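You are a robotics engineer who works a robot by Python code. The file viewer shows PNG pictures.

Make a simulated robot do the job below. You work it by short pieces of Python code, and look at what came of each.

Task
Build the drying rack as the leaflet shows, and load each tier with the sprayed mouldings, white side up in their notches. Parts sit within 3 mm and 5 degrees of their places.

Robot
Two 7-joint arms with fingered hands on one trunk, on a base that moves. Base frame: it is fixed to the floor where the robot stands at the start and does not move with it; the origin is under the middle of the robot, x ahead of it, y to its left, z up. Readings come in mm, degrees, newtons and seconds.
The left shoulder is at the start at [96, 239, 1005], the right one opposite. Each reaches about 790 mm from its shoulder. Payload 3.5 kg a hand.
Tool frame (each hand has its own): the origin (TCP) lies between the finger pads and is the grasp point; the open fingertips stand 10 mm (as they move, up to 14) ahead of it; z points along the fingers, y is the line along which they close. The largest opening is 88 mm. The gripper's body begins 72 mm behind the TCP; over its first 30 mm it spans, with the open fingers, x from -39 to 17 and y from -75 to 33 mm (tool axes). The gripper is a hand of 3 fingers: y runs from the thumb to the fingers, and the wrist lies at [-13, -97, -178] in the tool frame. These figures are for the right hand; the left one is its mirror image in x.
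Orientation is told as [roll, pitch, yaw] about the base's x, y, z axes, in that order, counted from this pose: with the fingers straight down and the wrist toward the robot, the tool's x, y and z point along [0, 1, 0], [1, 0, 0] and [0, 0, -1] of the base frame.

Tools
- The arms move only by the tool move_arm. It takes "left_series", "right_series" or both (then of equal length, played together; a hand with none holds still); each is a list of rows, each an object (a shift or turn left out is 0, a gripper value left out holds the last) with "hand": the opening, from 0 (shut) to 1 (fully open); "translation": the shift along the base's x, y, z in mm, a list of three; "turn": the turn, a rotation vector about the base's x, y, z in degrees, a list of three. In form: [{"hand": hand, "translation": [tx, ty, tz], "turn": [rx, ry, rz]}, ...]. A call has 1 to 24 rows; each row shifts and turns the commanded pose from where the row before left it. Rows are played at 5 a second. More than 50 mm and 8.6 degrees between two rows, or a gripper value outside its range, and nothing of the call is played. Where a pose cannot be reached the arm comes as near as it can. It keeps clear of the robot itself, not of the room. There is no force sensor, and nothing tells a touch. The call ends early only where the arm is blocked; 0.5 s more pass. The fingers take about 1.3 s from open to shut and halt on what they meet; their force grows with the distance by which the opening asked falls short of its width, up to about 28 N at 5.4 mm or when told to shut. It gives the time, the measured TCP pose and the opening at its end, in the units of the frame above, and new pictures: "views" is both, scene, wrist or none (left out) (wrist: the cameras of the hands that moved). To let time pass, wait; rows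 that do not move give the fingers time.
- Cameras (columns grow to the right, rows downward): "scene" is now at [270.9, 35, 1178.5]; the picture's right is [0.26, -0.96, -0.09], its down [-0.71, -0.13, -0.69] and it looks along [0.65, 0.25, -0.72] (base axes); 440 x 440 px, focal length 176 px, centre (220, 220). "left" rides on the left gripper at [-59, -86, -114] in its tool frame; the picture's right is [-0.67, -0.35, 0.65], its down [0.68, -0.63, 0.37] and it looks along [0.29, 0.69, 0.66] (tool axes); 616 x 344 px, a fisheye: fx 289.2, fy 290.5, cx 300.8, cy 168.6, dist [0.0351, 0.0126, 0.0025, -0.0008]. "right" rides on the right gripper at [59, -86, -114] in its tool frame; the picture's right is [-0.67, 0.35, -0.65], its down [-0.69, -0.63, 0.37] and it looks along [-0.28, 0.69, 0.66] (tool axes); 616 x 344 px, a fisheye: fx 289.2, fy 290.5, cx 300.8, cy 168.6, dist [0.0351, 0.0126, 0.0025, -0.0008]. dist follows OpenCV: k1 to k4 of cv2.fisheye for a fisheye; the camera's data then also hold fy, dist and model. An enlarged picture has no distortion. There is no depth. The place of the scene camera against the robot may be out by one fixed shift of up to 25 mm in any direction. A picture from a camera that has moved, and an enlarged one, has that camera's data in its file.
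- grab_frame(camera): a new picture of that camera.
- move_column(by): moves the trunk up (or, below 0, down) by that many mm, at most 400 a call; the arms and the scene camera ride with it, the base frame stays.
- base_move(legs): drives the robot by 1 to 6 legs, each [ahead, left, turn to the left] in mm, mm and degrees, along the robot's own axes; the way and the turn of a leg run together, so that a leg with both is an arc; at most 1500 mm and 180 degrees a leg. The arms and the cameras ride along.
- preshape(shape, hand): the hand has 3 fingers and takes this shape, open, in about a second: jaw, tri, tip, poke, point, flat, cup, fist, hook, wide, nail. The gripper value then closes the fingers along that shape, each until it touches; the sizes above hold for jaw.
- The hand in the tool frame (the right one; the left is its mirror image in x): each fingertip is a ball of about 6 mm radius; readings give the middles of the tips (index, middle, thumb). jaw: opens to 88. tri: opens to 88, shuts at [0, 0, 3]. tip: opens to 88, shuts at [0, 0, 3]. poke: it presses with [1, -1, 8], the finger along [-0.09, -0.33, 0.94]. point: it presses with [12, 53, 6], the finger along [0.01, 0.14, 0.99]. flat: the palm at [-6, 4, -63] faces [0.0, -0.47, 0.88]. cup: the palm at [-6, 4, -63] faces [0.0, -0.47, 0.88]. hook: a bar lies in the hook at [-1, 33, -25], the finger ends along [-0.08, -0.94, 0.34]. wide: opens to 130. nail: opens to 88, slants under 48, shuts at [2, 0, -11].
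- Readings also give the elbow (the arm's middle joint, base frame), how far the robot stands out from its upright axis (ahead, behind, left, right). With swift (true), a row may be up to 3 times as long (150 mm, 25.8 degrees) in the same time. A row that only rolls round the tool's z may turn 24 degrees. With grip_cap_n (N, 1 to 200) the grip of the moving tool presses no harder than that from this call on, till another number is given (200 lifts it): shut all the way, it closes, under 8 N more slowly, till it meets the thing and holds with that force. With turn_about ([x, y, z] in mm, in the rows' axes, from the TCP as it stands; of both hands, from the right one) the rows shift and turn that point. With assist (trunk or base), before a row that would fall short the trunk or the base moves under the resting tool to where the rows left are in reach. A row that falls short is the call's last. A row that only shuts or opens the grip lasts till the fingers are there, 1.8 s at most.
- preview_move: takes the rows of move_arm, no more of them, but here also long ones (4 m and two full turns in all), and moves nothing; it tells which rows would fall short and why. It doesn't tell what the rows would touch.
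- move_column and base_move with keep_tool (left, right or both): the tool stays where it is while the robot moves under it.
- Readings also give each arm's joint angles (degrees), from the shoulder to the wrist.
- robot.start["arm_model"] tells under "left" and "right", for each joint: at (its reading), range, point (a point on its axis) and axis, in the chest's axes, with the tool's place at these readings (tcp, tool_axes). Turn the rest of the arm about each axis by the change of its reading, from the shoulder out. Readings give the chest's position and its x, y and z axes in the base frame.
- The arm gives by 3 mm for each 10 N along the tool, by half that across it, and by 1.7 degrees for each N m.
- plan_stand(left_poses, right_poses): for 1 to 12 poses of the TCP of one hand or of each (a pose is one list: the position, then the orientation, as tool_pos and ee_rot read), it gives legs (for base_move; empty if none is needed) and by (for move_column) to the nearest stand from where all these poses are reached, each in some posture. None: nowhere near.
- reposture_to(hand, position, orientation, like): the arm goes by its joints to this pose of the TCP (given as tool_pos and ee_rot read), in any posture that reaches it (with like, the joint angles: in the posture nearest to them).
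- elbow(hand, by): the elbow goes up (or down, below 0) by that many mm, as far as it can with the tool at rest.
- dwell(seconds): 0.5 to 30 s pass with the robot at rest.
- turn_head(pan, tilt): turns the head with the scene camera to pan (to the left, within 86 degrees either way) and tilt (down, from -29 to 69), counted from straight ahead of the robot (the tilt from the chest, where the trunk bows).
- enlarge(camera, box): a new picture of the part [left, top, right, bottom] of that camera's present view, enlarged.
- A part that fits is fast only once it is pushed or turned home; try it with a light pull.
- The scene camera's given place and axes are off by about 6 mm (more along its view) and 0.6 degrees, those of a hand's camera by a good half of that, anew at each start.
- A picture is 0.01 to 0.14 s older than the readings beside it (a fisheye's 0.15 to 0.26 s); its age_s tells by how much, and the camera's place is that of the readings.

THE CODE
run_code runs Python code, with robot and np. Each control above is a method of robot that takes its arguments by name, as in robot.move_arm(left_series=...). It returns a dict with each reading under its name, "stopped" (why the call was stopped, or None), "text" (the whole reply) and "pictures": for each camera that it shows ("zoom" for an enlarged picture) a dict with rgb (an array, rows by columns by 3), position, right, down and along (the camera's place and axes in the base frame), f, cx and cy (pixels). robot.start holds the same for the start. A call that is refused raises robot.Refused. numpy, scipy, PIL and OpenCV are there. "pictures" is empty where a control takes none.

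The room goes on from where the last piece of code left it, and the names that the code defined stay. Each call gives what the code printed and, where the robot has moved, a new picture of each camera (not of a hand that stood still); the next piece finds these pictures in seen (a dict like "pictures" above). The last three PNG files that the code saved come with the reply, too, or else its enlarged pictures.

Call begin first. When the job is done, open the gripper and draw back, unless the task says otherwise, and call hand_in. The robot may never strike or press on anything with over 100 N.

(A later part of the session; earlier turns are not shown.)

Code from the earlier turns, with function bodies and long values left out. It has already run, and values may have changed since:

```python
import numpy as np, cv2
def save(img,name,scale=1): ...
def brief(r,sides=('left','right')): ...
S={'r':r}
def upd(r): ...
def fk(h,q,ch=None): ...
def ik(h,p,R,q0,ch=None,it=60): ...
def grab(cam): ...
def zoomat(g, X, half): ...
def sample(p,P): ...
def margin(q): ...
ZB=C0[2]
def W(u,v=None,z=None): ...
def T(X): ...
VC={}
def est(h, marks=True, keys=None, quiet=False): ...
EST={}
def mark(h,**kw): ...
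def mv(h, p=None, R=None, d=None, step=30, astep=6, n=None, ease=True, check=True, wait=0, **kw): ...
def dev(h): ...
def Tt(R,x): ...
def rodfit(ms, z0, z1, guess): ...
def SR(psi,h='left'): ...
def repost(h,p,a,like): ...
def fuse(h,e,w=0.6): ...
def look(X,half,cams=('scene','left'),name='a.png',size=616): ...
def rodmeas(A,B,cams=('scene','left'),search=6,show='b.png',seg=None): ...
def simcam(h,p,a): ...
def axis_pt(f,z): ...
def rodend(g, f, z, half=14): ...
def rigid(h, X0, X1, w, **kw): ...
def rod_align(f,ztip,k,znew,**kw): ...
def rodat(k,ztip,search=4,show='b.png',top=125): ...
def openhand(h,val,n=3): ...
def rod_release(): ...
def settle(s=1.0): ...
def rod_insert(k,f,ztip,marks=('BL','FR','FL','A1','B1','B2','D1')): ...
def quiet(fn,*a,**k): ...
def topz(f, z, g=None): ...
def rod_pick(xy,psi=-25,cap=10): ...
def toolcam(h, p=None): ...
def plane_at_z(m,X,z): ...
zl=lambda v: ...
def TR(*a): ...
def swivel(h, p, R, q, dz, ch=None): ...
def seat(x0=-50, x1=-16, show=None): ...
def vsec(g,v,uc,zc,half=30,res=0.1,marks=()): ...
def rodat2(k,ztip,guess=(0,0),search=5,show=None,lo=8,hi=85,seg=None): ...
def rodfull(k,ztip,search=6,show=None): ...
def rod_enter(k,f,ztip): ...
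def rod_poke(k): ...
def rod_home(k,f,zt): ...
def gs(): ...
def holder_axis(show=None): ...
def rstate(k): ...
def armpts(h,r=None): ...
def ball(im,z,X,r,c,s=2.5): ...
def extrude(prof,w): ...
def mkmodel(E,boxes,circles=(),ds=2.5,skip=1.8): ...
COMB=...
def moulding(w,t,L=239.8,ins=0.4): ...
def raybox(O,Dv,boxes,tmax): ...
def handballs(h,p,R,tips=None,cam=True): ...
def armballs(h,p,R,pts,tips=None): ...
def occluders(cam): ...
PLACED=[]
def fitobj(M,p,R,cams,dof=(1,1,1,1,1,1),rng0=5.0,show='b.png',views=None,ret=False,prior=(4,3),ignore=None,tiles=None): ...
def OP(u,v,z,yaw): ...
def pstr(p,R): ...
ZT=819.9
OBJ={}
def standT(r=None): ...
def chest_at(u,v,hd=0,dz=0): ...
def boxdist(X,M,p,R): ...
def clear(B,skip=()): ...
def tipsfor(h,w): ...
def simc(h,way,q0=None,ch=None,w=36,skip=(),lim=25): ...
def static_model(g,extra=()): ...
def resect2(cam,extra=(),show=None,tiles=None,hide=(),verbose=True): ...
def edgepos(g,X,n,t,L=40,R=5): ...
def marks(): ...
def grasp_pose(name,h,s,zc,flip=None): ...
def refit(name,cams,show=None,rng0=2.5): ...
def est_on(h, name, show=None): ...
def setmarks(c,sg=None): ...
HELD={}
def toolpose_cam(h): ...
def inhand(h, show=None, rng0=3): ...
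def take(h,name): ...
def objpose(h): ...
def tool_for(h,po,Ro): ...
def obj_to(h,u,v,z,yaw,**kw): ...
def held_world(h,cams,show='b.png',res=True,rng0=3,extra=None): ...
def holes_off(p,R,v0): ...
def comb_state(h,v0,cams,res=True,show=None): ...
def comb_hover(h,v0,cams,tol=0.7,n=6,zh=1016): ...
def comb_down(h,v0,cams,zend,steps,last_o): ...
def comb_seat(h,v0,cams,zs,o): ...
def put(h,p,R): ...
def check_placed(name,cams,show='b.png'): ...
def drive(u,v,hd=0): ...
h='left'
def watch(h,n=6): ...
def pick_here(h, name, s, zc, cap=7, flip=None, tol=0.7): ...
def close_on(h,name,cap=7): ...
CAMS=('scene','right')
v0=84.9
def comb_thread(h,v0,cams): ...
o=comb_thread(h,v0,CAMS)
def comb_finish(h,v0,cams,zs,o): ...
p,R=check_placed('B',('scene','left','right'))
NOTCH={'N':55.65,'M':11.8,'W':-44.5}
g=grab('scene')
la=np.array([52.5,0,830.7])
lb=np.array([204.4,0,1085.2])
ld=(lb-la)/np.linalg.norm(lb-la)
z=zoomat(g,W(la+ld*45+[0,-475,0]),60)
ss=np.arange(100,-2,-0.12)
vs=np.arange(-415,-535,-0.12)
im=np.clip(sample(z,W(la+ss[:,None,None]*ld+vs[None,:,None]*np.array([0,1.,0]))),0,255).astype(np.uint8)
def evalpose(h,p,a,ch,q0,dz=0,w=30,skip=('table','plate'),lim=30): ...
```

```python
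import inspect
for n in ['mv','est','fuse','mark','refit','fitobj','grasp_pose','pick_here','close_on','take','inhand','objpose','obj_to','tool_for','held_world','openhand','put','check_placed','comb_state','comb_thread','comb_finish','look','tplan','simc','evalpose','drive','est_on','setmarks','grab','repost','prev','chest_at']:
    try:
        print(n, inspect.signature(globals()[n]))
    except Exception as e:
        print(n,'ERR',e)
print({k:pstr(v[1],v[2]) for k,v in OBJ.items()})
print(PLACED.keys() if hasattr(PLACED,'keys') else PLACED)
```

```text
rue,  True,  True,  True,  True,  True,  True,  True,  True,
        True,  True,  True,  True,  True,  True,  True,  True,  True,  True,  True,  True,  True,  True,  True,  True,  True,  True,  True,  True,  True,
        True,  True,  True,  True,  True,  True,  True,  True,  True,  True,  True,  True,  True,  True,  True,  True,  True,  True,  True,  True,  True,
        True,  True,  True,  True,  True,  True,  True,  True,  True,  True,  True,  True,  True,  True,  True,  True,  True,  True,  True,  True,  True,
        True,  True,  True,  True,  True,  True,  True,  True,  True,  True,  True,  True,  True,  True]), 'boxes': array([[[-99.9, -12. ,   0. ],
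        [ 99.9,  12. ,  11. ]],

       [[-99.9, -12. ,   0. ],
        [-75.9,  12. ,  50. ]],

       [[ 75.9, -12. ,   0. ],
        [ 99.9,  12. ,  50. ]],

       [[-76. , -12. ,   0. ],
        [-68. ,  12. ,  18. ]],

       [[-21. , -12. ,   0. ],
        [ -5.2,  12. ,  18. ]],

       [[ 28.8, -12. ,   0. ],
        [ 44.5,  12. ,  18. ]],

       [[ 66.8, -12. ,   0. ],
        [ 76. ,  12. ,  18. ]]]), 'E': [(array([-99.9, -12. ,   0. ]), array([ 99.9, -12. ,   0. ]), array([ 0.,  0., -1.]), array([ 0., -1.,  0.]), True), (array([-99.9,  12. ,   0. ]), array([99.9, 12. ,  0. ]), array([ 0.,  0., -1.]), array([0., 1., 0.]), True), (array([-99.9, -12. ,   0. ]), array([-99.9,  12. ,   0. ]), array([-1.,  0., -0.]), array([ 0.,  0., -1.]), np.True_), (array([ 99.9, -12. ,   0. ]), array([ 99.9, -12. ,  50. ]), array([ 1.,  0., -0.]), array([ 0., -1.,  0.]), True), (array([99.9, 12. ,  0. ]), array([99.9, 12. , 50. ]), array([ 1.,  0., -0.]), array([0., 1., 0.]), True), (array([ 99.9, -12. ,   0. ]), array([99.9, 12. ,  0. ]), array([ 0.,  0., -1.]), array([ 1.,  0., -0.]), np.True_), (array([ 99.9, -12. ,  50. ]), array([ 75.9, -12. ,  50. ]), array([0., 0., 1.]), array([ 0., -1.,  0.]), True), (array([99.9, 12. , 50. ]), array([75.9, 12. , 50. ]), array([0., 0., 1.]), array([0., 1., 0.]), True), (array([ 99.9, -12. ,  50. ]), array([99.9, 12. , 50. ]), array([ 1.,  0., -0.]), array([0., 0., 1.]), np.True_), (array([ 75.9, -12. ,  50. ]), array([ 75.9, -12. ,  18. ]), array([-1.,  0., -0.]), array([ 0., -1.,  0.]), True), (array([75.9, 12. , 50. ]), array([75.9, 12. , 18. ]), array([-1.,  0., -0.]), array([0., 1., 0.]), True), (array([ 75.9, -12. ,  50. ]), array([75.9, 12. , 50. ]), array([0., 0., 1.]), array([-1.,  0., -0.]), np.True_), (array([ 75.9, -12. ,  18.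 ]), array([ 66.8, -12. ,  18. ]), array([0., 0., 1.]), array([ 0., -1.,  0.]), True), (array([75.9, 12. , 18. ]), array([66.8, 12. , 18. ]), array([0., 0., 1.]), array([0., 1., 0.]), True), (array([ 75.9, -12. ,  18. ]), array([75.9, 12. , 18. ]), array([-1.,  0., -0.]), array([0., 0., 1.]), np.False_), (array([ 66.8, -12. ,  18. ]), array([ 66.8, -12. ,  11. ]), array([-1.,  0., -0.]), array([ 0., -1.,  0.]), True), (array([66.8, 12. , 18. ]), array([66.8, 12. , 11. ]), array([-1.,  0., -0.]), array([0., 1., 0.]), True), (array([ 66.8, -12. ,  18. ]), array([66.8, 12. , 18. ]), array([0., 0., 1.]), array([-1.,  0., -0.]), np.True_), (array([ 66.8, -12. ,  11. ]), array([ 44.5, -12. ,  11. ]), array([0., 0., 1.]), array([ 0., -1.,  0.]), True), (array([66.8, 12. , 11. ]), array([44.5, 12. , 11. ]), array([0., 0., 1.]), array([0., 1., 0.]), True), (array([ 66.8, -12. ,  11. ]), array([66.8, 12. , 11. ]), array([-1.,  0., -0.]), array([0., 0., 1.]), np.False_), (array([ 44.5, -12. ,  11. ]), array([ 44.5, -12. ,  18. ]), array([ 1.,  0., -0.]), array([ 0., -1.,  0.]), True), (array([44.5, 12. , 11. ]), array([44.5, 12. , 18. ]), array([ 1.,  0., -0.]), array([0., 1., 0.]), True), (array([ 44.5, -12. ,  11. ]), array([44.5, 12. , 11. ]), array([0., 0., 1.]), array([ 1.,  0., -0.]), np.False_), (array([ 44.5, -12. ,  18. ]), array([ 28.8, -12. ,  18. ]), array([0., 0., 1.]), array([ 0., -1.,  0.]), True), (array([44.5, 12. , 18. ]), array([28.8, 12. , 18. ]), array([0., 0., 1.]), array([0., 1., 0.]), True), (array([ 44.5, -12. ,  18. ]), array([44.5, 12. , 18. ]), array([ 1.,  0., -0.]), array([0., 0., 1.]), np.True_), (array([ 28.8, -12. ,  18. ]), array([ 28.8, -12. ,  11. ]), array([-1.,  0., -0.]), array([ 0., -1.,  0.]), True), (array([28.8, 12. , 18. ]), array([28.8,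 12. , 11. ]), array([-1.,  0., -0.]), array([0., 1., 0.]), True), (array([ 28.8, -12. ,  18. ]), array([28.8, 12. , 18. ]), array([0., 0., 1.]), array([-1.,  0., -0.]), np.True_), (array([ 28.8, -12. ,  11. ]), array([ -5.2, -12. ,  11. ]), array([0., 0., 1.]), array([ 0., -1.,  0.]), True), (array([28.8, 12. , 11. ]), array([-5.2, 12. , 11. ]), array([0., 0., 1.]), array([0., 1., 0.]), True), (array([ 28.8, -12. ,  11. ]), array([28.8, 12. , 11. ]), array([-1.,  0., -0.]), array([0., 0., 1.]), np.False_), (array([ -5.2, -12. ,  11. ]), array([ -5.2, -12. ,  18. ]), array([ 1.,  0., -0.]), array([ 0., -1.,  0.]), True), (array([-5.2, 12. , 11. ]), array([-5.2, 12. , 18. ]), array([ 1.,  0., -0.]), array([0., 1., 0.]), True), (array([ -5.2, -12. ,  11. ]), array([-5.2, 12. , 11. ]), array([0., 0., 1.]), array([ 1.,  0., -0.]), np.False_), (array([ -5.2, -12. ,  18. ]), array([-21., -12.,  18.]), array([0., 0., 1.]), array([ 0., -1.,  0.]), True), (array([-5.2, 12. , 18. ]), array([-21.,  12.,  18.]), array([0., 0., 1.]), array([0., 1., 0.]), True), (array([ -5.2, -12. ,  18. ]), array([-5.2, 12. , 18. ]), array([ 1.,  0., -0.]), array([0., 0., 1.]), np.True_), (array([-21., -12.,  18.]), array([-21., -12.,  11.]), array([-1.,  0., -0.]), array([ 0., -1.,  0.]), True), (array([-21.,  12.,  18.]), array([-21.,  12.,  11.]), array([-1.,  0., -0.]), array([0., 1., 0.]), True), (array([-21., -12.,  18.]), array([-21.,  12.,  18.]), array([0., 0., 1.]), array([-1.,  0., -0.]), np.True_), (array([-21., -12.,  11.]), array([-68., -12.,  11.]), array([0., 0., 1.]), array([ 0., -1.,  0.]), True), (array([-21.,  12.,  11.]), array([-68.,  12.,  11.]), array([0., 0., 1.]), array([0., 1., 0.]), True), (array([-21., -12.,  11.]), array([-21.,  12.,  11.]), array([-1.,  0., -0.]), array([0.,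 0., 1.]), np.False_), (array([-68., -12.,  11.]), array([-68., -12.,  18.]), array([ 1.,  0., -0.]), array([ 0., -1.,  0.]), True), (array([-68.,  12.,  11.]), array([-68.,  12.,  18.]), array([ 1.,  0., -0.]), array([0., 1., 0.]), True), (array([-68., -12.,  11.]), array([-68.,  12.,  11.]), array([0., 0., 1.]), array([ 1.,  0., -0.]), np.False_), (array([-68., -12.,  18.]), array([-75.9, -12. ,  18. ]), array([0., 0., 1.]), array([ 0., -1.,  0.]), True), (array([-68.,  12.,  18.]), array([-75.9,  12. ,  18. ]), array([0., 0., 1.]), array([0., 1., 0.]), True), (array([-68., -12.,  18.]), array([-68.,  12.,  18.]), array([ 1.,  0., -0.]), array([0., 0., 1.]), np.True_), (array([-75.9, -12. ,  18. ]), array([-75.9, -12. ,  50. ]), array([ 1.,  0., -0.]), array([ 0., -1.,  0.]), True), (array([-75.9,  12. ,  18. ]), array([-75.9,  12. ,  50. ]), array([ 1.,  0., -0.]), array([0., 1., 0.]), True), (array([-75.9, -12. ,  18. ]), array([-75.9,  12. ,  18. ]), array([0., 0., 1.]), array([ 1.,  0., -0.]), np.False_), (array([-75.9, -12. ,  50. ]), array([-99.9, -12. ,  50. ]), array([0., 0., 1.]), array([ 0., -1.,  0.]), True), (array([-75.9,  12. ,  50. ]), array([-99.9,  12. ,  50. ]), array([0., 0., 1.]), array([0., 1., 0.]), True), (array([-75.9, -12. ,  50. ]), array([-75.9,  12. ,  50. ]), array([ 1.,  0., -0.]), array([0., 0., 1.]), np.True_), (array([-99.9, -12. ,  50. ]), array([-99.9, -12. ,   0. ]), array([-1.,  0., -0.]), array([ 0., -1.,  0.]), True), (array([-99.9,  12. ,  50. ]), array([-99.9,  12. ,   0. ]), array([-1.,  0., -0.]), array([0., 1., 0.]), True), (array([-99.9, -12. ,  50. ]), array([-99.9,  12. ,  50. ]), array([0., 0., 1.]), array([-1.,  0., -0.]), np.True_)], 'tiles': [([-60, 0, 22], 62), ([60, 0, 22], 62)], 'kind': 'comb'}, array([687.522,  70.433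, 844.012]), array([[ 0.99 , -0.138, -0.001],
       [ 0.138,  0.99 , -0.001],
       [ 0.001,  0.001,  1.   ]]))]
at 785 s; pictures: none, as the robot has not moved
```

```python
for k,v in OBJ.items(): print(k,pstr(v[1],v[2]))
print(len(PLACED),[(x[0].get('kind'),pstr(x[1],x[2])) for x in PLACED])
```

```text
C p=[ -79.86 -479.09  819.9 ] roll 0.00 pitch 0.00 yaw 90.77
D p=[  10.34 -396.01  819.9 ] roll 0.00 pitch 0.00 yaw 91.69
E p=[-44.72 590.16 819.9 ] roll 0.00 pitch 0.00 yaw -178.58
F p=[118.15 439.75 819.9 ] roll 0.00 pitch 0.00 yaw 92.26
M8 p=[-128.3 -380.7  819.9] roll 0.00 pitch 0.00 yaw 90.15
M9 p=[ -34.25 -448.6   819.9 ] roll 0.00 pitch 0.00 yaw 90.02
M1 p=[-30.  534.  819.9] roll 0.00 pitch 0.00 yaw 0.00
M2 p=[-30.  479.  819.9] roll 0.00 pitch 0.00 yaw 0.00
M3 p=[-30.  427.3 819.9] roll 0.00 pitch 0.00 yaw 0.00
M4 p=[-30.  368.  819.9] roll 0.00 pitch 0.00 yaw 0.00
M5 p=[ 15.5 314.5 819.9] roll 0.00 pitch 0.00 yaw -0.30
M6 p=[ 22.  234.3 819.9] roll 0.00 pitch 0.00 yaw 3.20
M7 p=[-30.  167.  819.9] roll 0.00 pitch 0.00 yaw 0.00
A p=[  0.03 -84.3  844.01] roll 0.07 pitch -0.08 yaw -0.06
B p=[  0.36  84.36 843.91] roll 0.13 pitch -0.08 yaw 0.01
14 [('comb', 'p=[ -79.86 -479.09  819.9 ] roll 0.00 pitch 0.00 yaw 90.77'), ('comb', 'p=[  10.34 -396.01  819.9 ] roll 0.00 pitch 0.00 yaw 91.69'), ('comb', 'p=[-44.72 590.16 819.9 ] roll 0.00 pitch 0.00 yaw -178.58'), ('comb', 'p=[118.15 439.75 819.9 ] roll 0.00 pitch 0.00 yaw 92.26'), ('mould', 'p=[-128.3 -380.7  819.9] roll 0.00 pitch 0.00 yaw 90.15'), ('mould', 'p=[ -34.25 -448.6   819.9 ] roll 0.00 pitch 0.00 yaw 90.02'), ('mould', 'p=[-30.  534.  819.9] roll 0.00 pitch 0.00 yaw 0.00'), ('mould', 'p=[-30.  479.  819.9] roll 0.00 pitch 0.00 yaw 0.00'), ('mould', 'p=[-30.  427.3 819.9] roll 0.00 pitch 0.00 yaw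 0.00'), ('mould', 'p=[-30.  368.  819.9] roll 0.00 pitch 0.00 yaw 0.00'), ('mould', 'p=[ 15.5 314.5 819.9] roll 0.00 pitch 0.00 yaw -0.30'), ('mould', 'p=[ 22.  234.3 819.9] roll 0.00 pitch 0.00 yaw 3.20'), ('mould', 'p=[-30.  167.  819.9] roll 0.00 pitch 0.00 yaw 0.00'), ('comb', 'p=[  0.03 -84.3  844.01] roll 0.07 pitch -0.08 yaw -0.06')]
at 785 s; pictures: none, as the robot has not moved
```

```python
gs=[grab(c) for c in ('scene','left','right')]
save(gs[0]['rgb'],'a.png',2); save(np.vstack([gs[1]['rgb'],gs[2]['rgb']]),'b.png',1.5)
brief(S['r'],('left','right'))
```

```text
t=785.1 stopped=None base=[145.3, -49.3, 8.3] chest=[161.1, -44.0, 1145.0]
 left pos=[563.8, 389.7, 1099.1] rot=[0.2, -5.3, -52.0] w=31.1 q=[48.1, 92.0, -19.7, 92.4, 151.6, -90.6, -16.2] elbow=[224.4, 494.5, 1178.4]
 right pos=[649.6, -102.2, 1076.4] rot=[0.2, -34.8, 75.8] w=30.4 q=[55.4, 74.2, -35.6, 114.2, 129.8, -39.4, -23.0] elbow=[443.1, -503.5, 1118.3]
at 785 s; pictures: a.png, b.png
```

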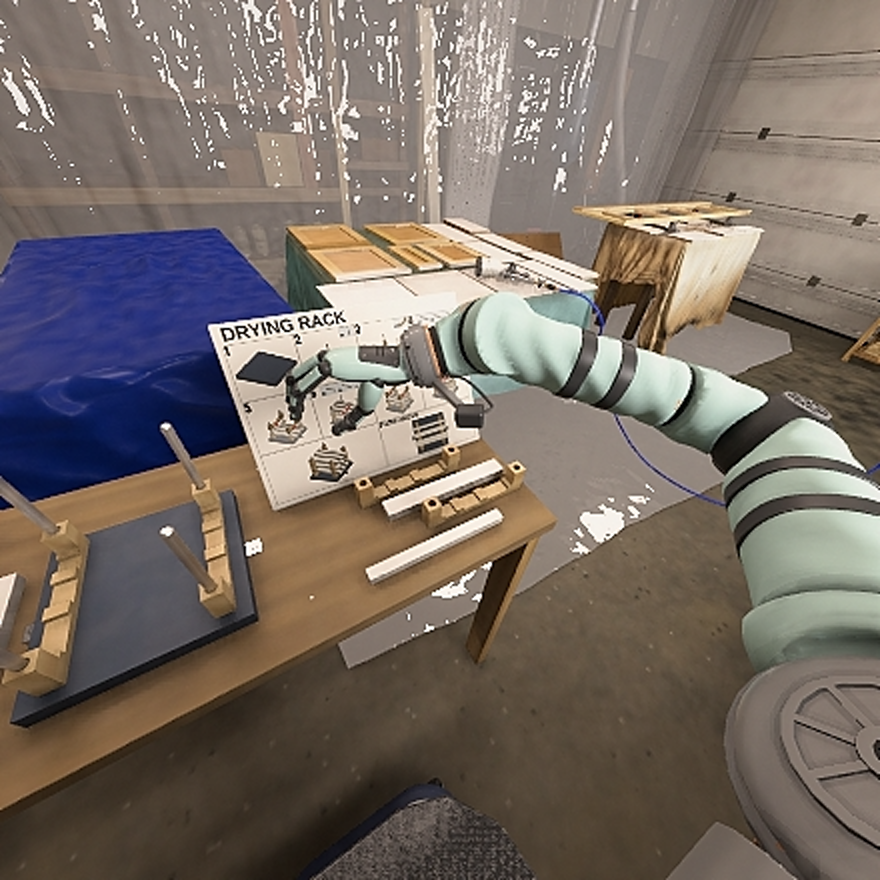

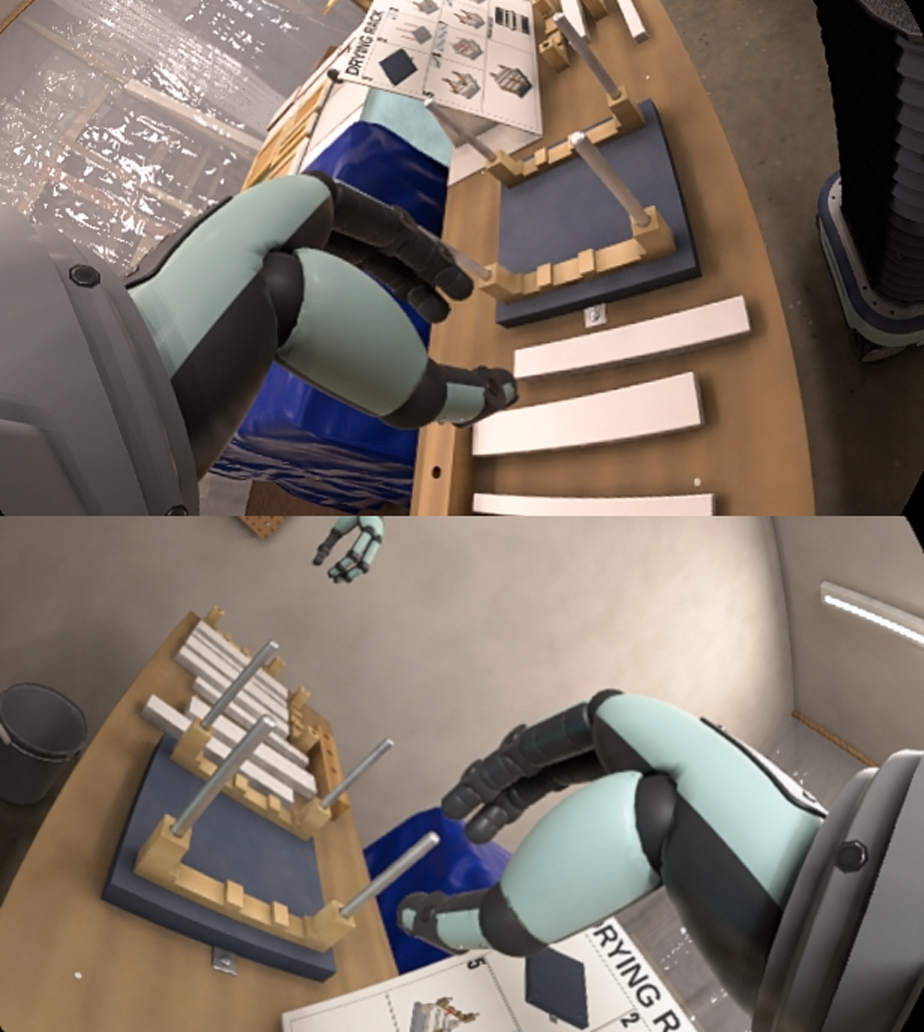

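```python
r=upd(robot.turn_head(pan=-85,tilt=50)); save(r['pictures']['scene']['rgb'],'a.png',2)
print({k:v for k,v in r.items() if 'stand' in k or 'out' in k})
for st in [(-620,-480),(-620,-520),(-600,-560),(-650,-560)]:
    ch=chest_at(*st); print('stand',st)
    q0=[80,45,-60,100,110,-90,40]
    for p,w in (((-128.3,-366,832),26),((-34.3,-436,833),37),((-79.9,-484,831.5),31),((10.3,-401,831.5),31)):
        print(p,evalpose('left',p,(0,),ch,q0,w=w,lim=12))
```

```text
{'stands out': [520.0, 246.0, 584.0, 566.0]}
stand (-620, -480)
(-128.3, -366, 832) q [ 63.  48. -69. 114.  58. -95. 111.] e 0.0 m 30 elb [-314.  -82. 1042.] {'C': (-1.9, 5), 'M8': (2.4, 22)}
(-34.3, -436, 833) q [ 72.  31. -69.  84.  59. -85.  98.] e 0.0 m 54 elb [-271. -175. 1045.] {'C': (-0.7, 23), 'D': (1.1, 12), 'M9': (1.9, 0)}
(-79.9, -484, 831.5) q [ 73.  26. -72.  90.  61. -94. 110.] e 0.0 m 49 elb [-267. -201. 1042.] {'C': (2.3, 0), 'M8': (5.4, 24), 'M9': (-3.2, 13)}
(10.3, -401, 831.5) q [ 72.  32. -65.  74.  59. -77.  86.] e 0.0 m 54 elb [-271. -171. 1046.] {'leaf': (10.2, 13), 'D': (2.2, 0), 'M9': (-3.4, 24)}
stand (-620, -520)
(-128.3, -366, 832) q [ 59.  55. -66. 116.  57. -90. 105.] e 0.0 m 27 elb [-336.  -91. 1047.] {'C': (-1.9, 5), 'M8': (2.4, 22)}
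(-34.3, -436, 833) q [ 69.  37. -67.  89.  59. -84.  95.] e 0.0 m 55 elb [-282. -181. 1044.] {'C': (-0.7, 23), 'D': (1.1, 12), 'M9': (1.9, 0)}
(-79.9, -484, 831.5) q [ 71.  33. -71.  95.  60. -93. 108.] e 0.0 m 48 elb [-276. -203. 1041.] {'C': (2.3, 0), 'M8': (5.4, 24), 'M9': (-3.2, 13)}
(10.3, -401, 831.5) q [ 69.  37. -63.  78.  60. -75.  82.] e 0.0 m 60 elb [-282. -181. 1045.] {'leaf': (10.2, 13), 'D': (2.2, 0), 'M9': (-3.4, 24)}
stand (-600, -560)
(-128.3, -366, 832) q [ 54.  62. -64. 122.  55. -86. 103.] e 0.0 m 21 elb [-347.  -97. 1057.] {'C': (-1.9, 5), 'M8': (2.4, 22)}
(-34.3, -436, 833) q [ 65.  45. -66.  97.  59. -84.  96.] e 0.0 m 46 elb [-281. -180. 1045.] {'C': (-0.7, 23), 'D': (1.1, 12), 'M9': (1.9, 0)}
(-79.9, -484, 831.5) q [ 67.  40. -70. 104.  59. -94. 109.] e 0.0 m 39 elb [-272. -202. 1040.] {'C': (2.3, 0), 'M8': (5.4, 24), 'M9': (-3.2, 13)}
(10.3, -401, 831.5) q [ 65.  45. -62.  87.  60. -75.  83.] e 0.0 m 57 elb [-281. -180. 1045.] {'leaf': (10.2, 13), 'D': (2.2, 0), 'M9': (-3.4, 24)}
stand (-650, -560)
(-128.3, -366, 832) q [ 57.  58. -62. 111.  57. -81.  95.] e 0.0 m 33 elb [-379. -114. 1054.] {'C': (-1.9, 5), 'M8': (2.4, 22)}
(-34.3, -436, 833) q [ 68.  40. -64.  83.  60. -77.  85.] e 0.0 m 60 elb [-317. -207. 1046.] {'C': (-0.7, 23), 'D': (1.1, 12), 'M9': (1.9, 0)}
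(-79.9, -484, 831.5) q [ 69.  37. -68.  92.  59. -86.  99.] e 0.0 m 52 elb [-313. -220. 1042.] {'C': (2.3, 0), 'M8': (5.4, 24), 'M9': (-3.2, 13)}
(10.3, -401, 831.5) q [ 69.  38. -60.  70.  61. -69.  71.] e 0.0 m 60 elb [-313. -216. 1047.] {'leaf': (10.2, 13), 'D': (2.2, 0), 'M9': (-3.4, 24)}
at 787 s; pictures: scene, a.png
```

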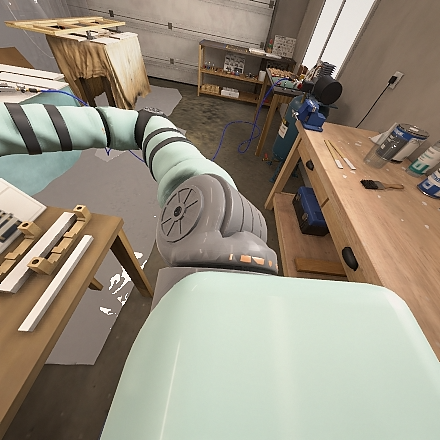

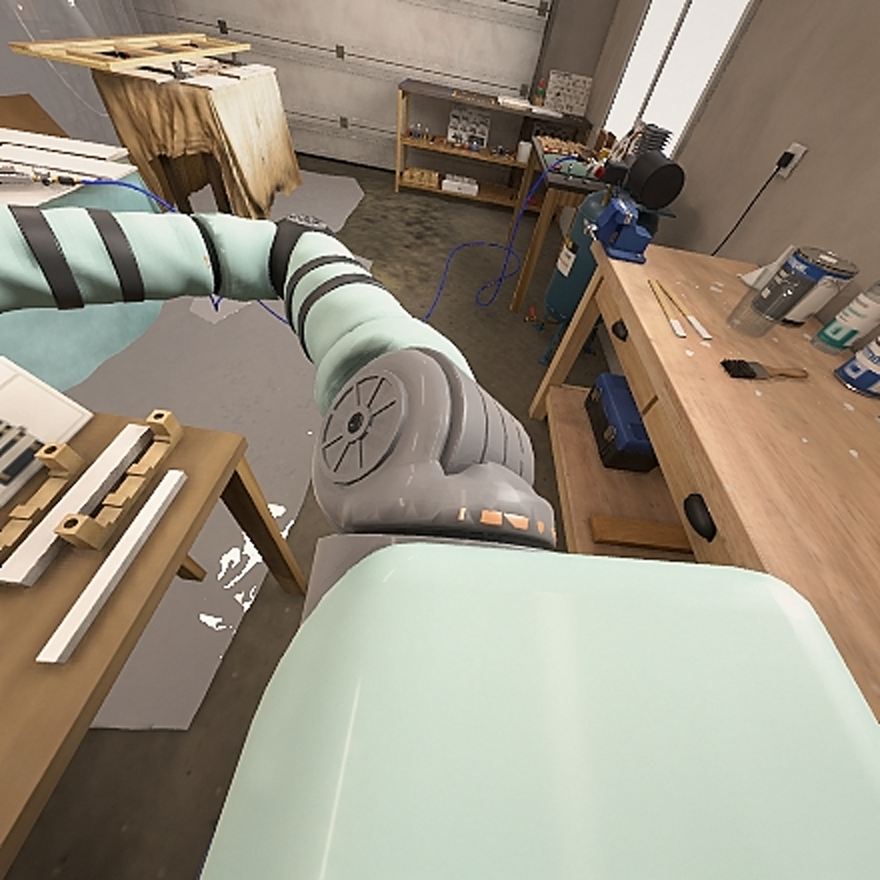

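```python
g=r['pictures']['scene']
def ray(g,px,py):
    d=np.array(g['along'])+(px-g['cx'])/g['f']*np.array(g['right'])+(py-g['cy'])/g['f']*np.array(g['down']); return np.array(g['position']),d
def onz(g,px,py,z):
    o,d=ray(g,px,py); return T(o+d*(z-o[2])/d[2]).round()
print('cam',T(np.array(g['position'])).round())
print('leg foot',onz(g,530/2,416/2,0),onz(g,543/2,420/2,0))
for z in (800,850,900):
    print(z,onz(g,591/2,242/2,z),onz(g,700/2,428/2,z),onz(g,880/2,720/2,z), 'knob',onz(g,695/2,520/2,z-80))
print('table leg',onz(g,303/2,592/2,0),'table corner',onz(g,245/2,436/2,ZT))
```

```text
cam [-482. -221. 1322.]
leg foot [-1051. -1598.     0.] [-1123. -1585.     0.]
800 [-1055. -1868.   800.] [-1119.  -821.   800.] [-1166.  -291.   800.] knob [-1086.  -620.   720.]
850 [-1000. -1710.   850.] [-1058.  -764.   850.] [-1100.  -284.   850.] knob [-1036.  -587.   770.]
900 [ -945. -1552.   900.] [-997. -706.  900.] [-1035.  -278.   900.] knob [-986. -553.  820.]
table leg [-168. -552.    0.] table corner [-186. -578.  820.]
at 787 s; pictures: none, as the robot has not moved
```

```python
quiet(robot.turn_head,pan=0,tilt=45) if False else upd(robot.turn_head(pan=0,tilt=45))
h='left'
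simc(h,[((-70,60,1090),(0,))])
mv(h,(-70,60,1090),(0,),wait=0.5); brief(S['r'],(h,))
drive(-620,-500); brief(S['r'],('left','right'))
for c in ('left','right'): print(c,T(EST[c][0]).round(1))
```

```text
[ -70.   60. 1090.] (0,) [  88.   72.  -54.  122.  106. -107.  103.] err 0.0 m 21 elb [-280.  330. 1207.] {}
t=792.8 stopped=None base=[145.3, -49.3, 8.3] chest=[161.8, -45.6, 1144.8]
 left pos=[600.2, 200.1, 1089.1] rot=[-0.1, -0.5, 8.1] w=31.1 q=[88.6, 72.4, -53.9, 123.4, 105.5, -107.0, 104.6] elbow=[355.5, 440.9, 1210.0]
stand [-624.2 -488.5   -0.3]
t=796.3 stopped=None base=[125.5, -416.6, 7.7] chest=[144.3, -415.7, 1144.7]
 left pos=[583.4, -173.1, 1088.0] rot=[0.0, -0.5, 7.4] w=31.1 q=[88.6, 72.4, -53.9, 123.4, 105.5, -107.0, 104.6] elbow=[342.4, 68.8, 1208.2]
 right pos=[631.4, -478.3, 1076.7] rot=[0.2, -34.9, 75.1] w=30.4 q=[55.4, 74.3, -35.6, 114.3, 129.8, -39.3, -22.9] elbow=[419.2, -880.4, 1115.6]
left [-137.  -312.  1089.3]
right [-131.5 -619.7 1075.2]
at 796 s; pictures: scene, right, left
```

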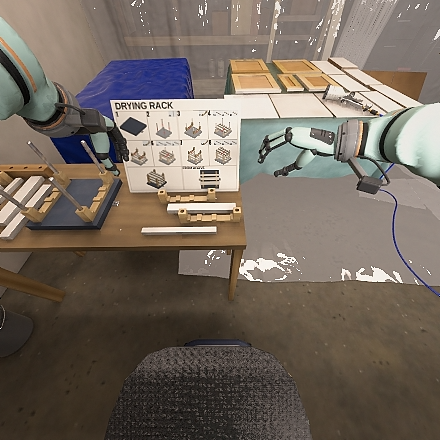

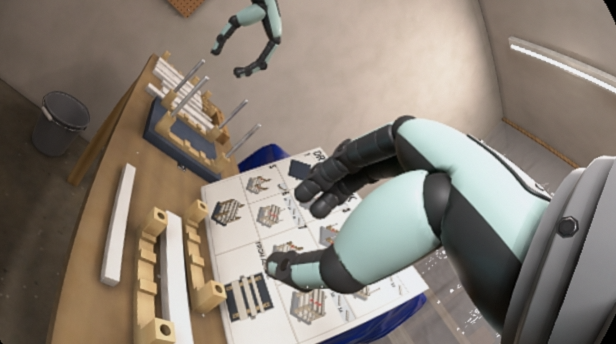

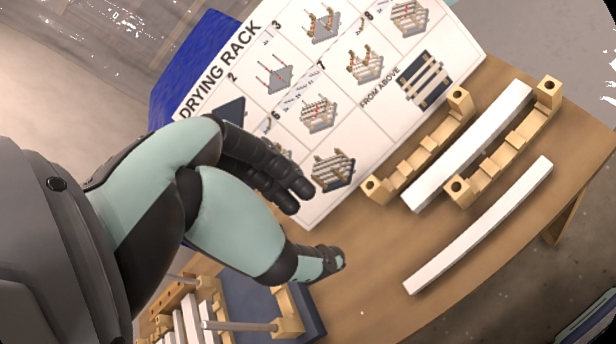

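```python
g=grab('scene')
z=robot.enlarge(camera='scene',box=[110,95,245,195])['pictures']['zoom']; save(z['rgb'],'a.png',2)
z=robot.enlarge(camera='left',box=[380,30,470,125])['pictures']['zoom']; save(z['rgb'],'c.png',1.5)
VC.clear()
for n in ('M8','M9','C','D'):
    p,R=refit(n,('left',),show='b.png' if n=='M8' else None,rng0=4); print(n,pstr(p,R),S['fit'][0],'was',pstr(*OBJ[n][1:]))
```

```text
M8 p=[-128.65 -381.9   819.9 ] roll 0.00 pitch 0.00 yaw 90.17 [('l', 103, 0.11), ('l', 102, 0.05)] was p=[-128.3 -380.7  819.9] roll 0.00 pitch 0.00 yaw 90.15
M9 p=[ -34.45 -448.98  819.9 ] roll 0.00 pitch 0.00 yaw 89.99 [('l', 109, 0.08), ('l', 97, 0.09)] was p=[ -34.25 -448.6   819.9 ] roll 0.00 pitch 0.00 yaw 90.02
C p=[ -80.17 -480.57  819.9 ] roll 0.00 pitch 0.00 yaw 90.79 [('l', 253, 0.11), ('l', 201, 0.12)] was p=[ -79.86 -479.09  819.9 ] roll 0.00 pitch 0.00 yaw 90.77
D p=[  10.14 -397.36  819.9 ] roll 0.00 pitch 0.00 yaw 91.62 [('l', 234, 0.09), ('l', 199, 0.09)] was p=[  10.34 -396.01  819.9 ] roll 0.00 pitch 0.00 yaw 91.69
at 796 s; pictures: a.png, c.png, b.png
```

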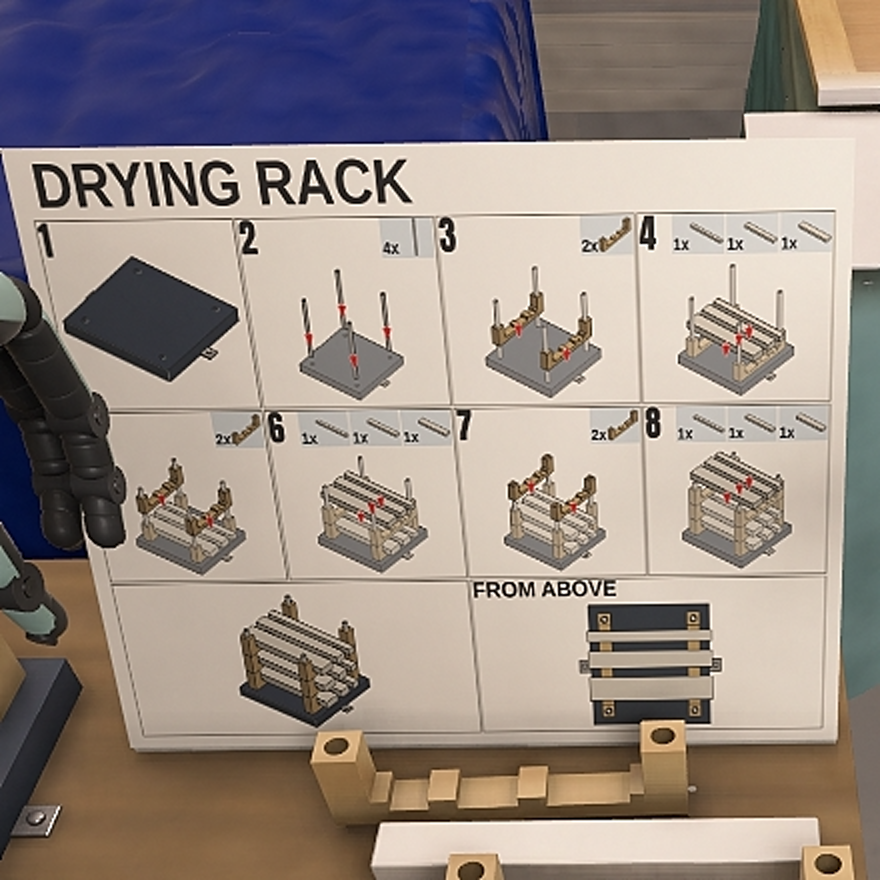

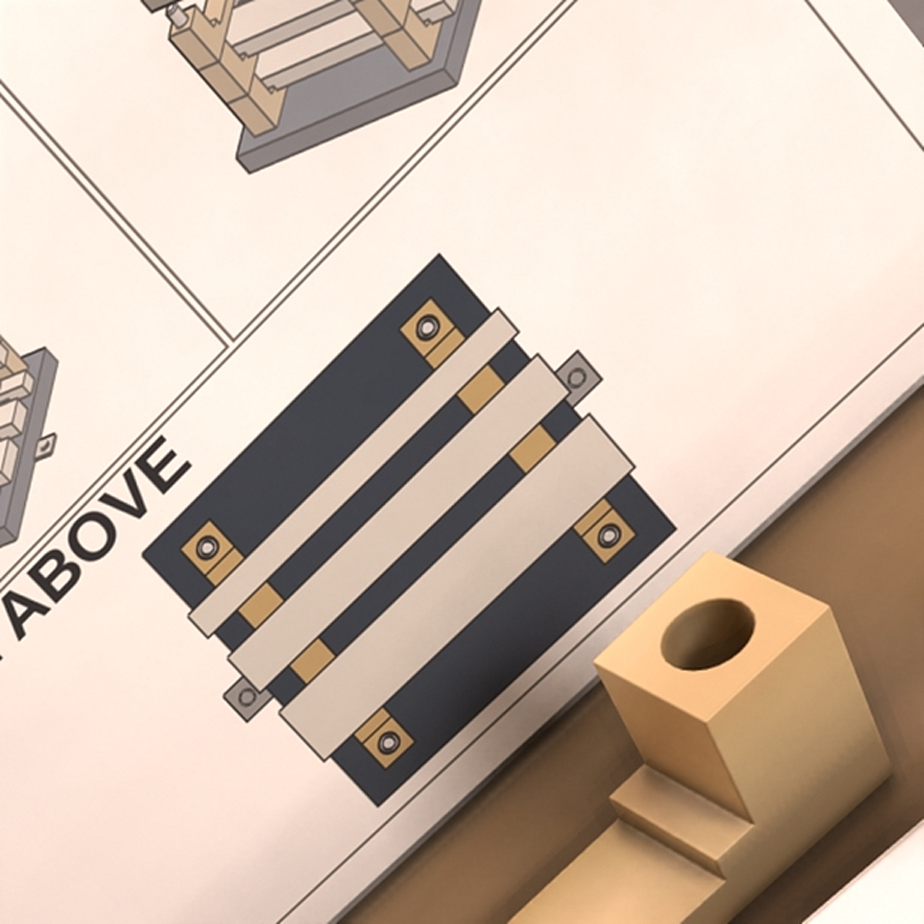

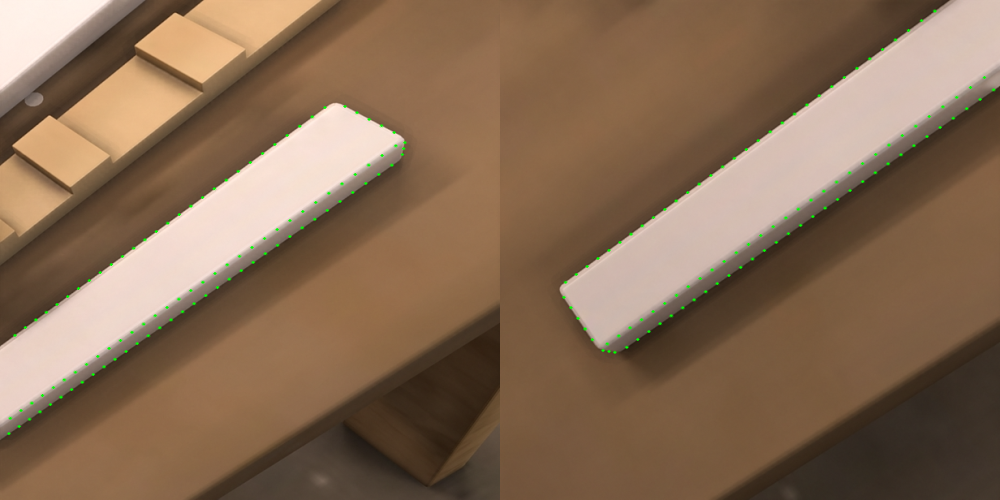

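```python
print(marks())
mark(h)
p,R=grasp_pose('M8',h,22,12); print(p)
simc(h,[(p+[0,0,90],(R,)),(p,(R,))],w=31)
mv(h,p+[0,0,90],R,wait=0.7); fuse(h,est(h))
mv(h,p+[0,0,40],R,step=15,wait=0.7); fuse(h,est(h))
p,R=pick_here(h,'M8',22,12); print(p,T(EST[h][0]))
look(p,70,cams=('scene','left','right'),size=500)
```

```text
['C1', 'C2', 'D1', 'D2', 'E1', 'E2', 'F1', 'F2']
resect left [ 0.05  0.95 -0.2  -0.02 -0.04  0.  ] {'C1': 0.1, 'C2': 0.06, 'D1': 0.04, 'D2': 0.05}
est left cam [-136.79 -311.58 1089.69] read [-137.12 -311.38 1088.74] drot [0.04 0.07 0.17]
[-128.358 -358.7    831.9  ]
[-128. -359.  922.]  [  71.   57.  -64.  121.   75. -100.  111.] err 0.0 m 22 elb [-312.  -72. 1104.] {}
[-128. -359.  832.]  [ 62.  52. -69. 115.  58. -91. 109.] err 0.0 m 28 elb [-323.  -79. 1050.] {'C': (4.8, 5), 'M8': (4.9, 11), 'table': (2.0, 11)}
resect left [ 0.85  1.92 -0.64 -0.03 -0.04  0.03] {'C1': 0.03, 'C2': 0.05, 'D2': 0.07}
est left cam [-129.27 -358.14  922.77] read [-129.87 -359.75  922.64] drot [-0.08  0.06 -0.06]
resect left [ 0.25  1.02  0.64 -0.   -0.03 -0.  ] {'C1': 0.02}
est left cam [-127.78 -357.85  871.78] read [-127.24 -358.31  872.54] drot [0.01 0.13 0.  ]
seen at p=[-127.92 -380.97  819.9 ] roll 0.00 pitch 0.00 yaw 90.19 dz 0.40 [('l', 102, 0.07), ('l', 68, 0.08)]
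[-127.995 -358.97   831.9  ] [-127.963 -358.23   872.136]
at 801 s; pictures: scene, left, a.png
```

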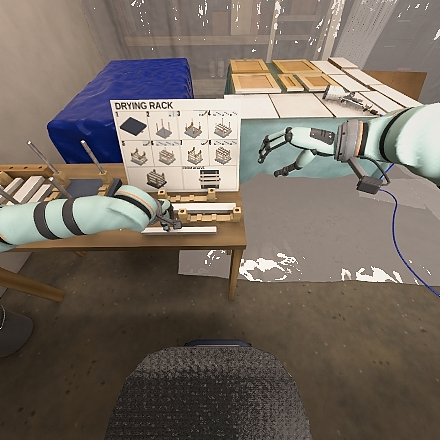

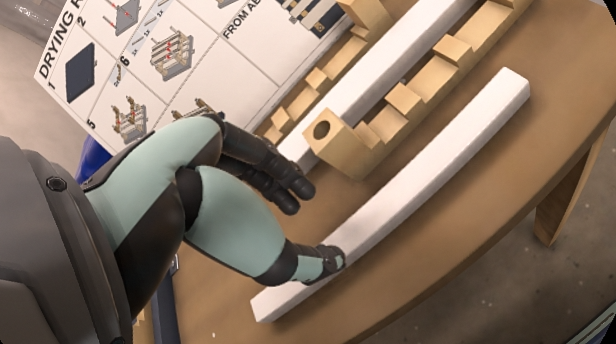

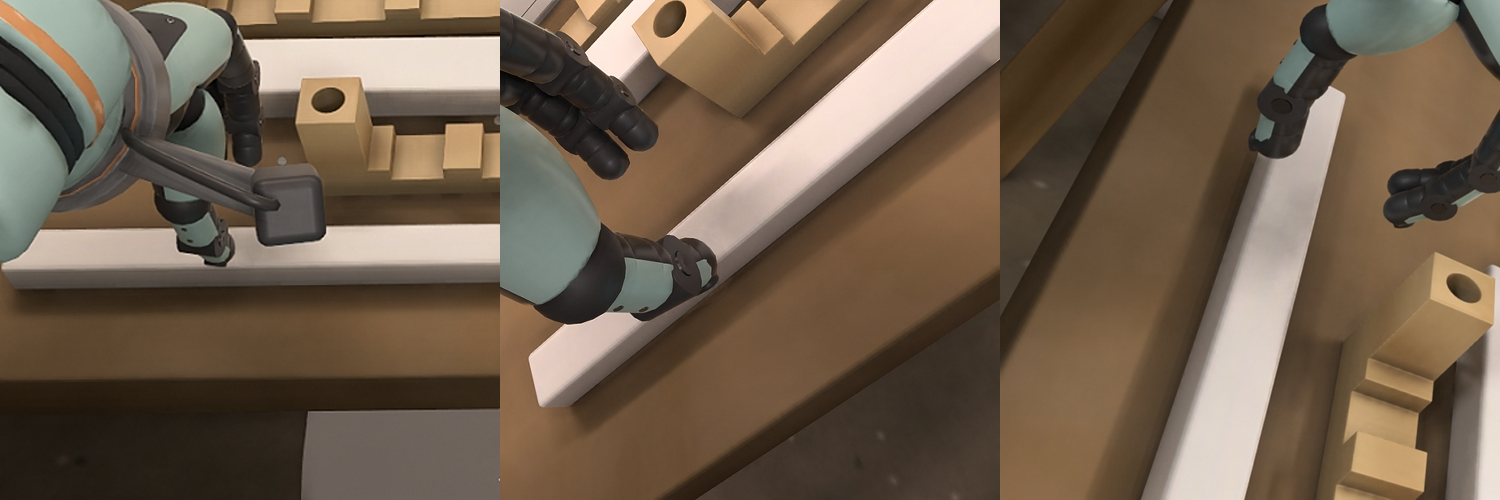

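```python
mv(h,p,R,step=8,wait=0.6)
p,R=pick_here(h,'M8',22,12); print(p,T(EST[h][0]))
mv(h,p,R,n=1,wait=0.5)
close_on(h,'M8',7)
mv(h,d=[0,0,15],step=4,wait=0.6); print(inhand(h,show='b.png')); print(pstr(*objpose(h)))
look(T(EST[h][0]),60,cams=('scene','left','right'),size=500)
```

```text
seen at p=[-126.41 -382.1   819.9 ] roll 0.00 pitch 0.00 yaw 90.31 dz 1.80 [('l', 103, 0.03), ('l', 46, 0.04)]
[-126.532 -360.105  831.9  ] [-127.995 -358.97   832.977]
closed 16.6 [[-4.9, 12.9, 3.1], [8.7, 13.4, 3.3], [0.7, -15.7, 2.3]]
((array([ 0.09, -0.25, -0.1 ]), array([ 0.6 ,  1.48, -0.76])), [('l', 100, 0.04), ('l', 51, 0.13)])
((array([ 4.75, -0.89, -1.51]), array([-0.49, -1.77,  1.65])), [('l', 94, 0.07), ('l', 53, 0.07)])
p=[-127.57 -377.26  836.51] roll 0.10 pitch 0.28 yaw 89.42
at 808 s; pictures: scene, left, b.png, a.png
```

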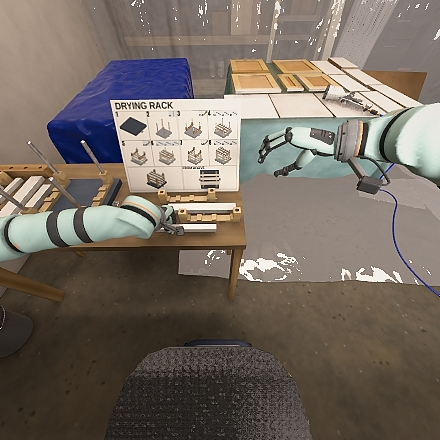

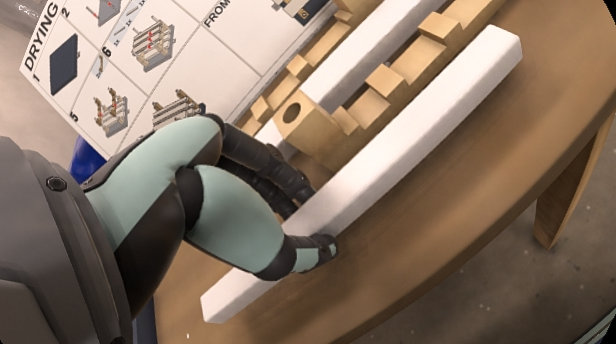

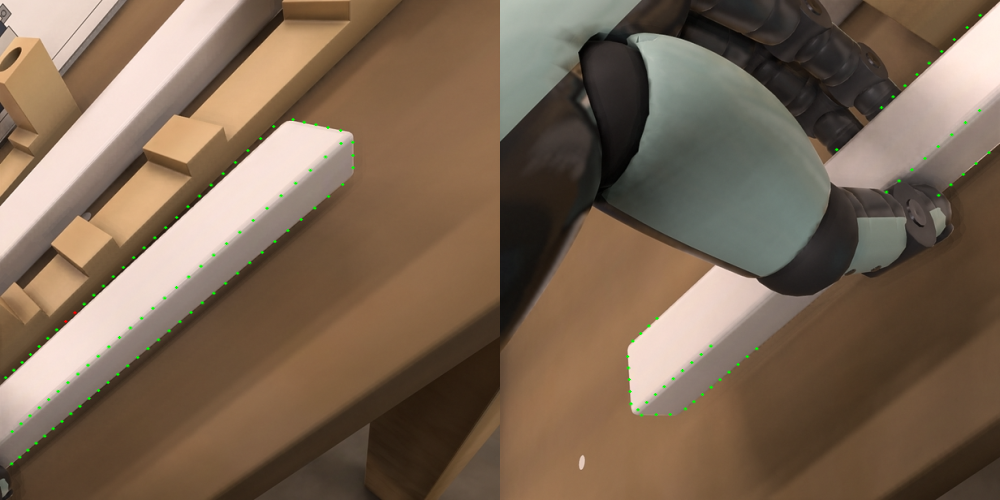

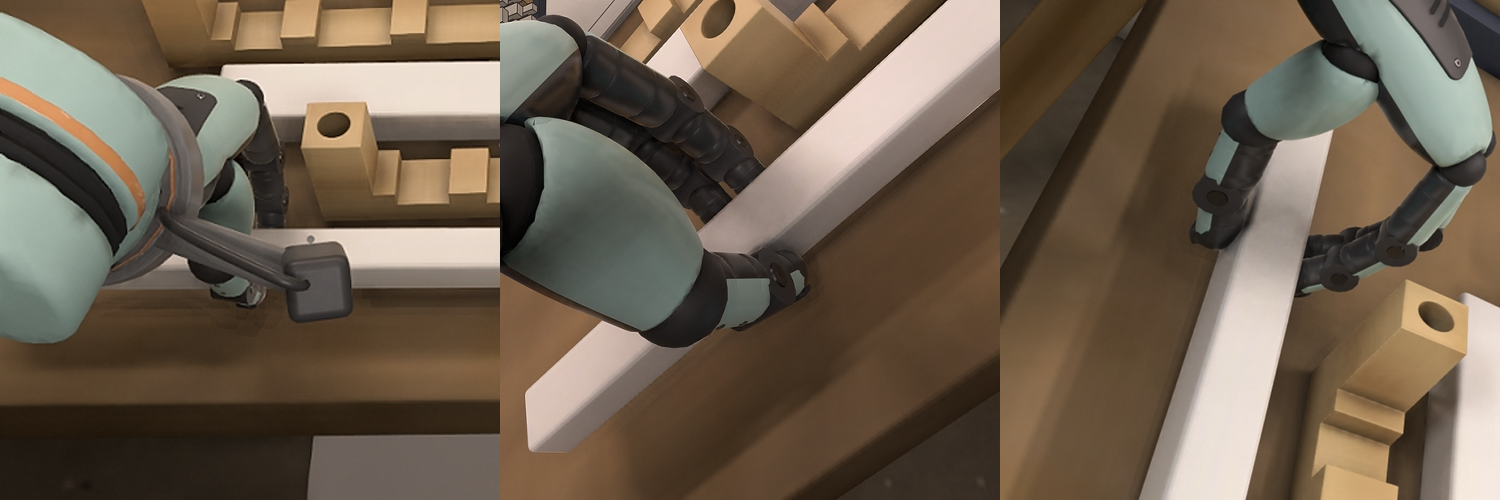

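```python
print(dev(h)); brief(S['r'],(h,)); print(S['r']['left_fingertips'])
e=est(h)
VC.clear(); 
name,M=HELD[h][:2]; p,R=objpose(h); PLACED[:]=list(OBJ.values())
for cams in (('left',),('right',),('scene',),('scene','right','left')):
    p2,R2=fitobj(M,p,R,cams,rng0=3,show='b.png'); print(cams,pstr(p2,R2),S['fit'][0])
print(inhand(h))
print(HELD[h][2].round(2))
```

```text
(array([-1. , -0.6, -1. ]), array([-0.3, -0.2, -0.2]))
t=808.4 stopped=None base=[125.5, -416.6, 7.7] chest=[144.5, -415.7, 1144.7]
 left pos=[599.7, -220.6, 845.2] rot=[-0.3, -0.2, 8.1] w=16.6 q=[63.4, 52.6, -68.2, 116.9, 60.2, -93.3, 110.0] elbow=[371.5, 34.1, 1056.9]
[[-4.9, 12.9, 3.1], [8.7, 13.4, 3.3], [0.7, -15.7, 2.3]]
resect left [-0.06  1.08  0.37 -0.01 -0.02 -0.  ] {'C1': 0.01}
est left cam [-127.32 -360.41  846.31] read [-127.58 -360.68  845.94] drot [-0.11  0.08  0.05]
('left',) p=[-128.48 -378.7   835.65] roll -0.03 pitch 0.72 yaw 89.23 [('l', 98, 0.06), ('l', 48, 0.07)]
('right',) p=[-127.66 -368.98  831.48] roll 1.84 pitch -1.05 yaw 90.33 [('r', 105, 0.02), ('r', 66, 0.02)]
('scene',) p=[-126.66 -378.77  833.53] roll -0.33 pitch -3.58 yaw 91.90 [('s', 62, 0.07)]
('scene', 'right', 'left') p=[-129.03 -379.65  835.27] roll 1.19 pitch 0.16 yaw 89.94 [('s', 60, 0.23), ('r', 106, 0.08), ('r', 65, 0.1), ('l', 101, 0.25), ('l', 29, 0.1)]
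((array([ 0.06, -0.04, -0.03]), array([ 0.01,  0.01, -0.  ])), [('l', 96, 0.06), ('l', 49, 0.08)])
[-17.1   -1.18  10.36]
at 808 s; pictures: b.png
```

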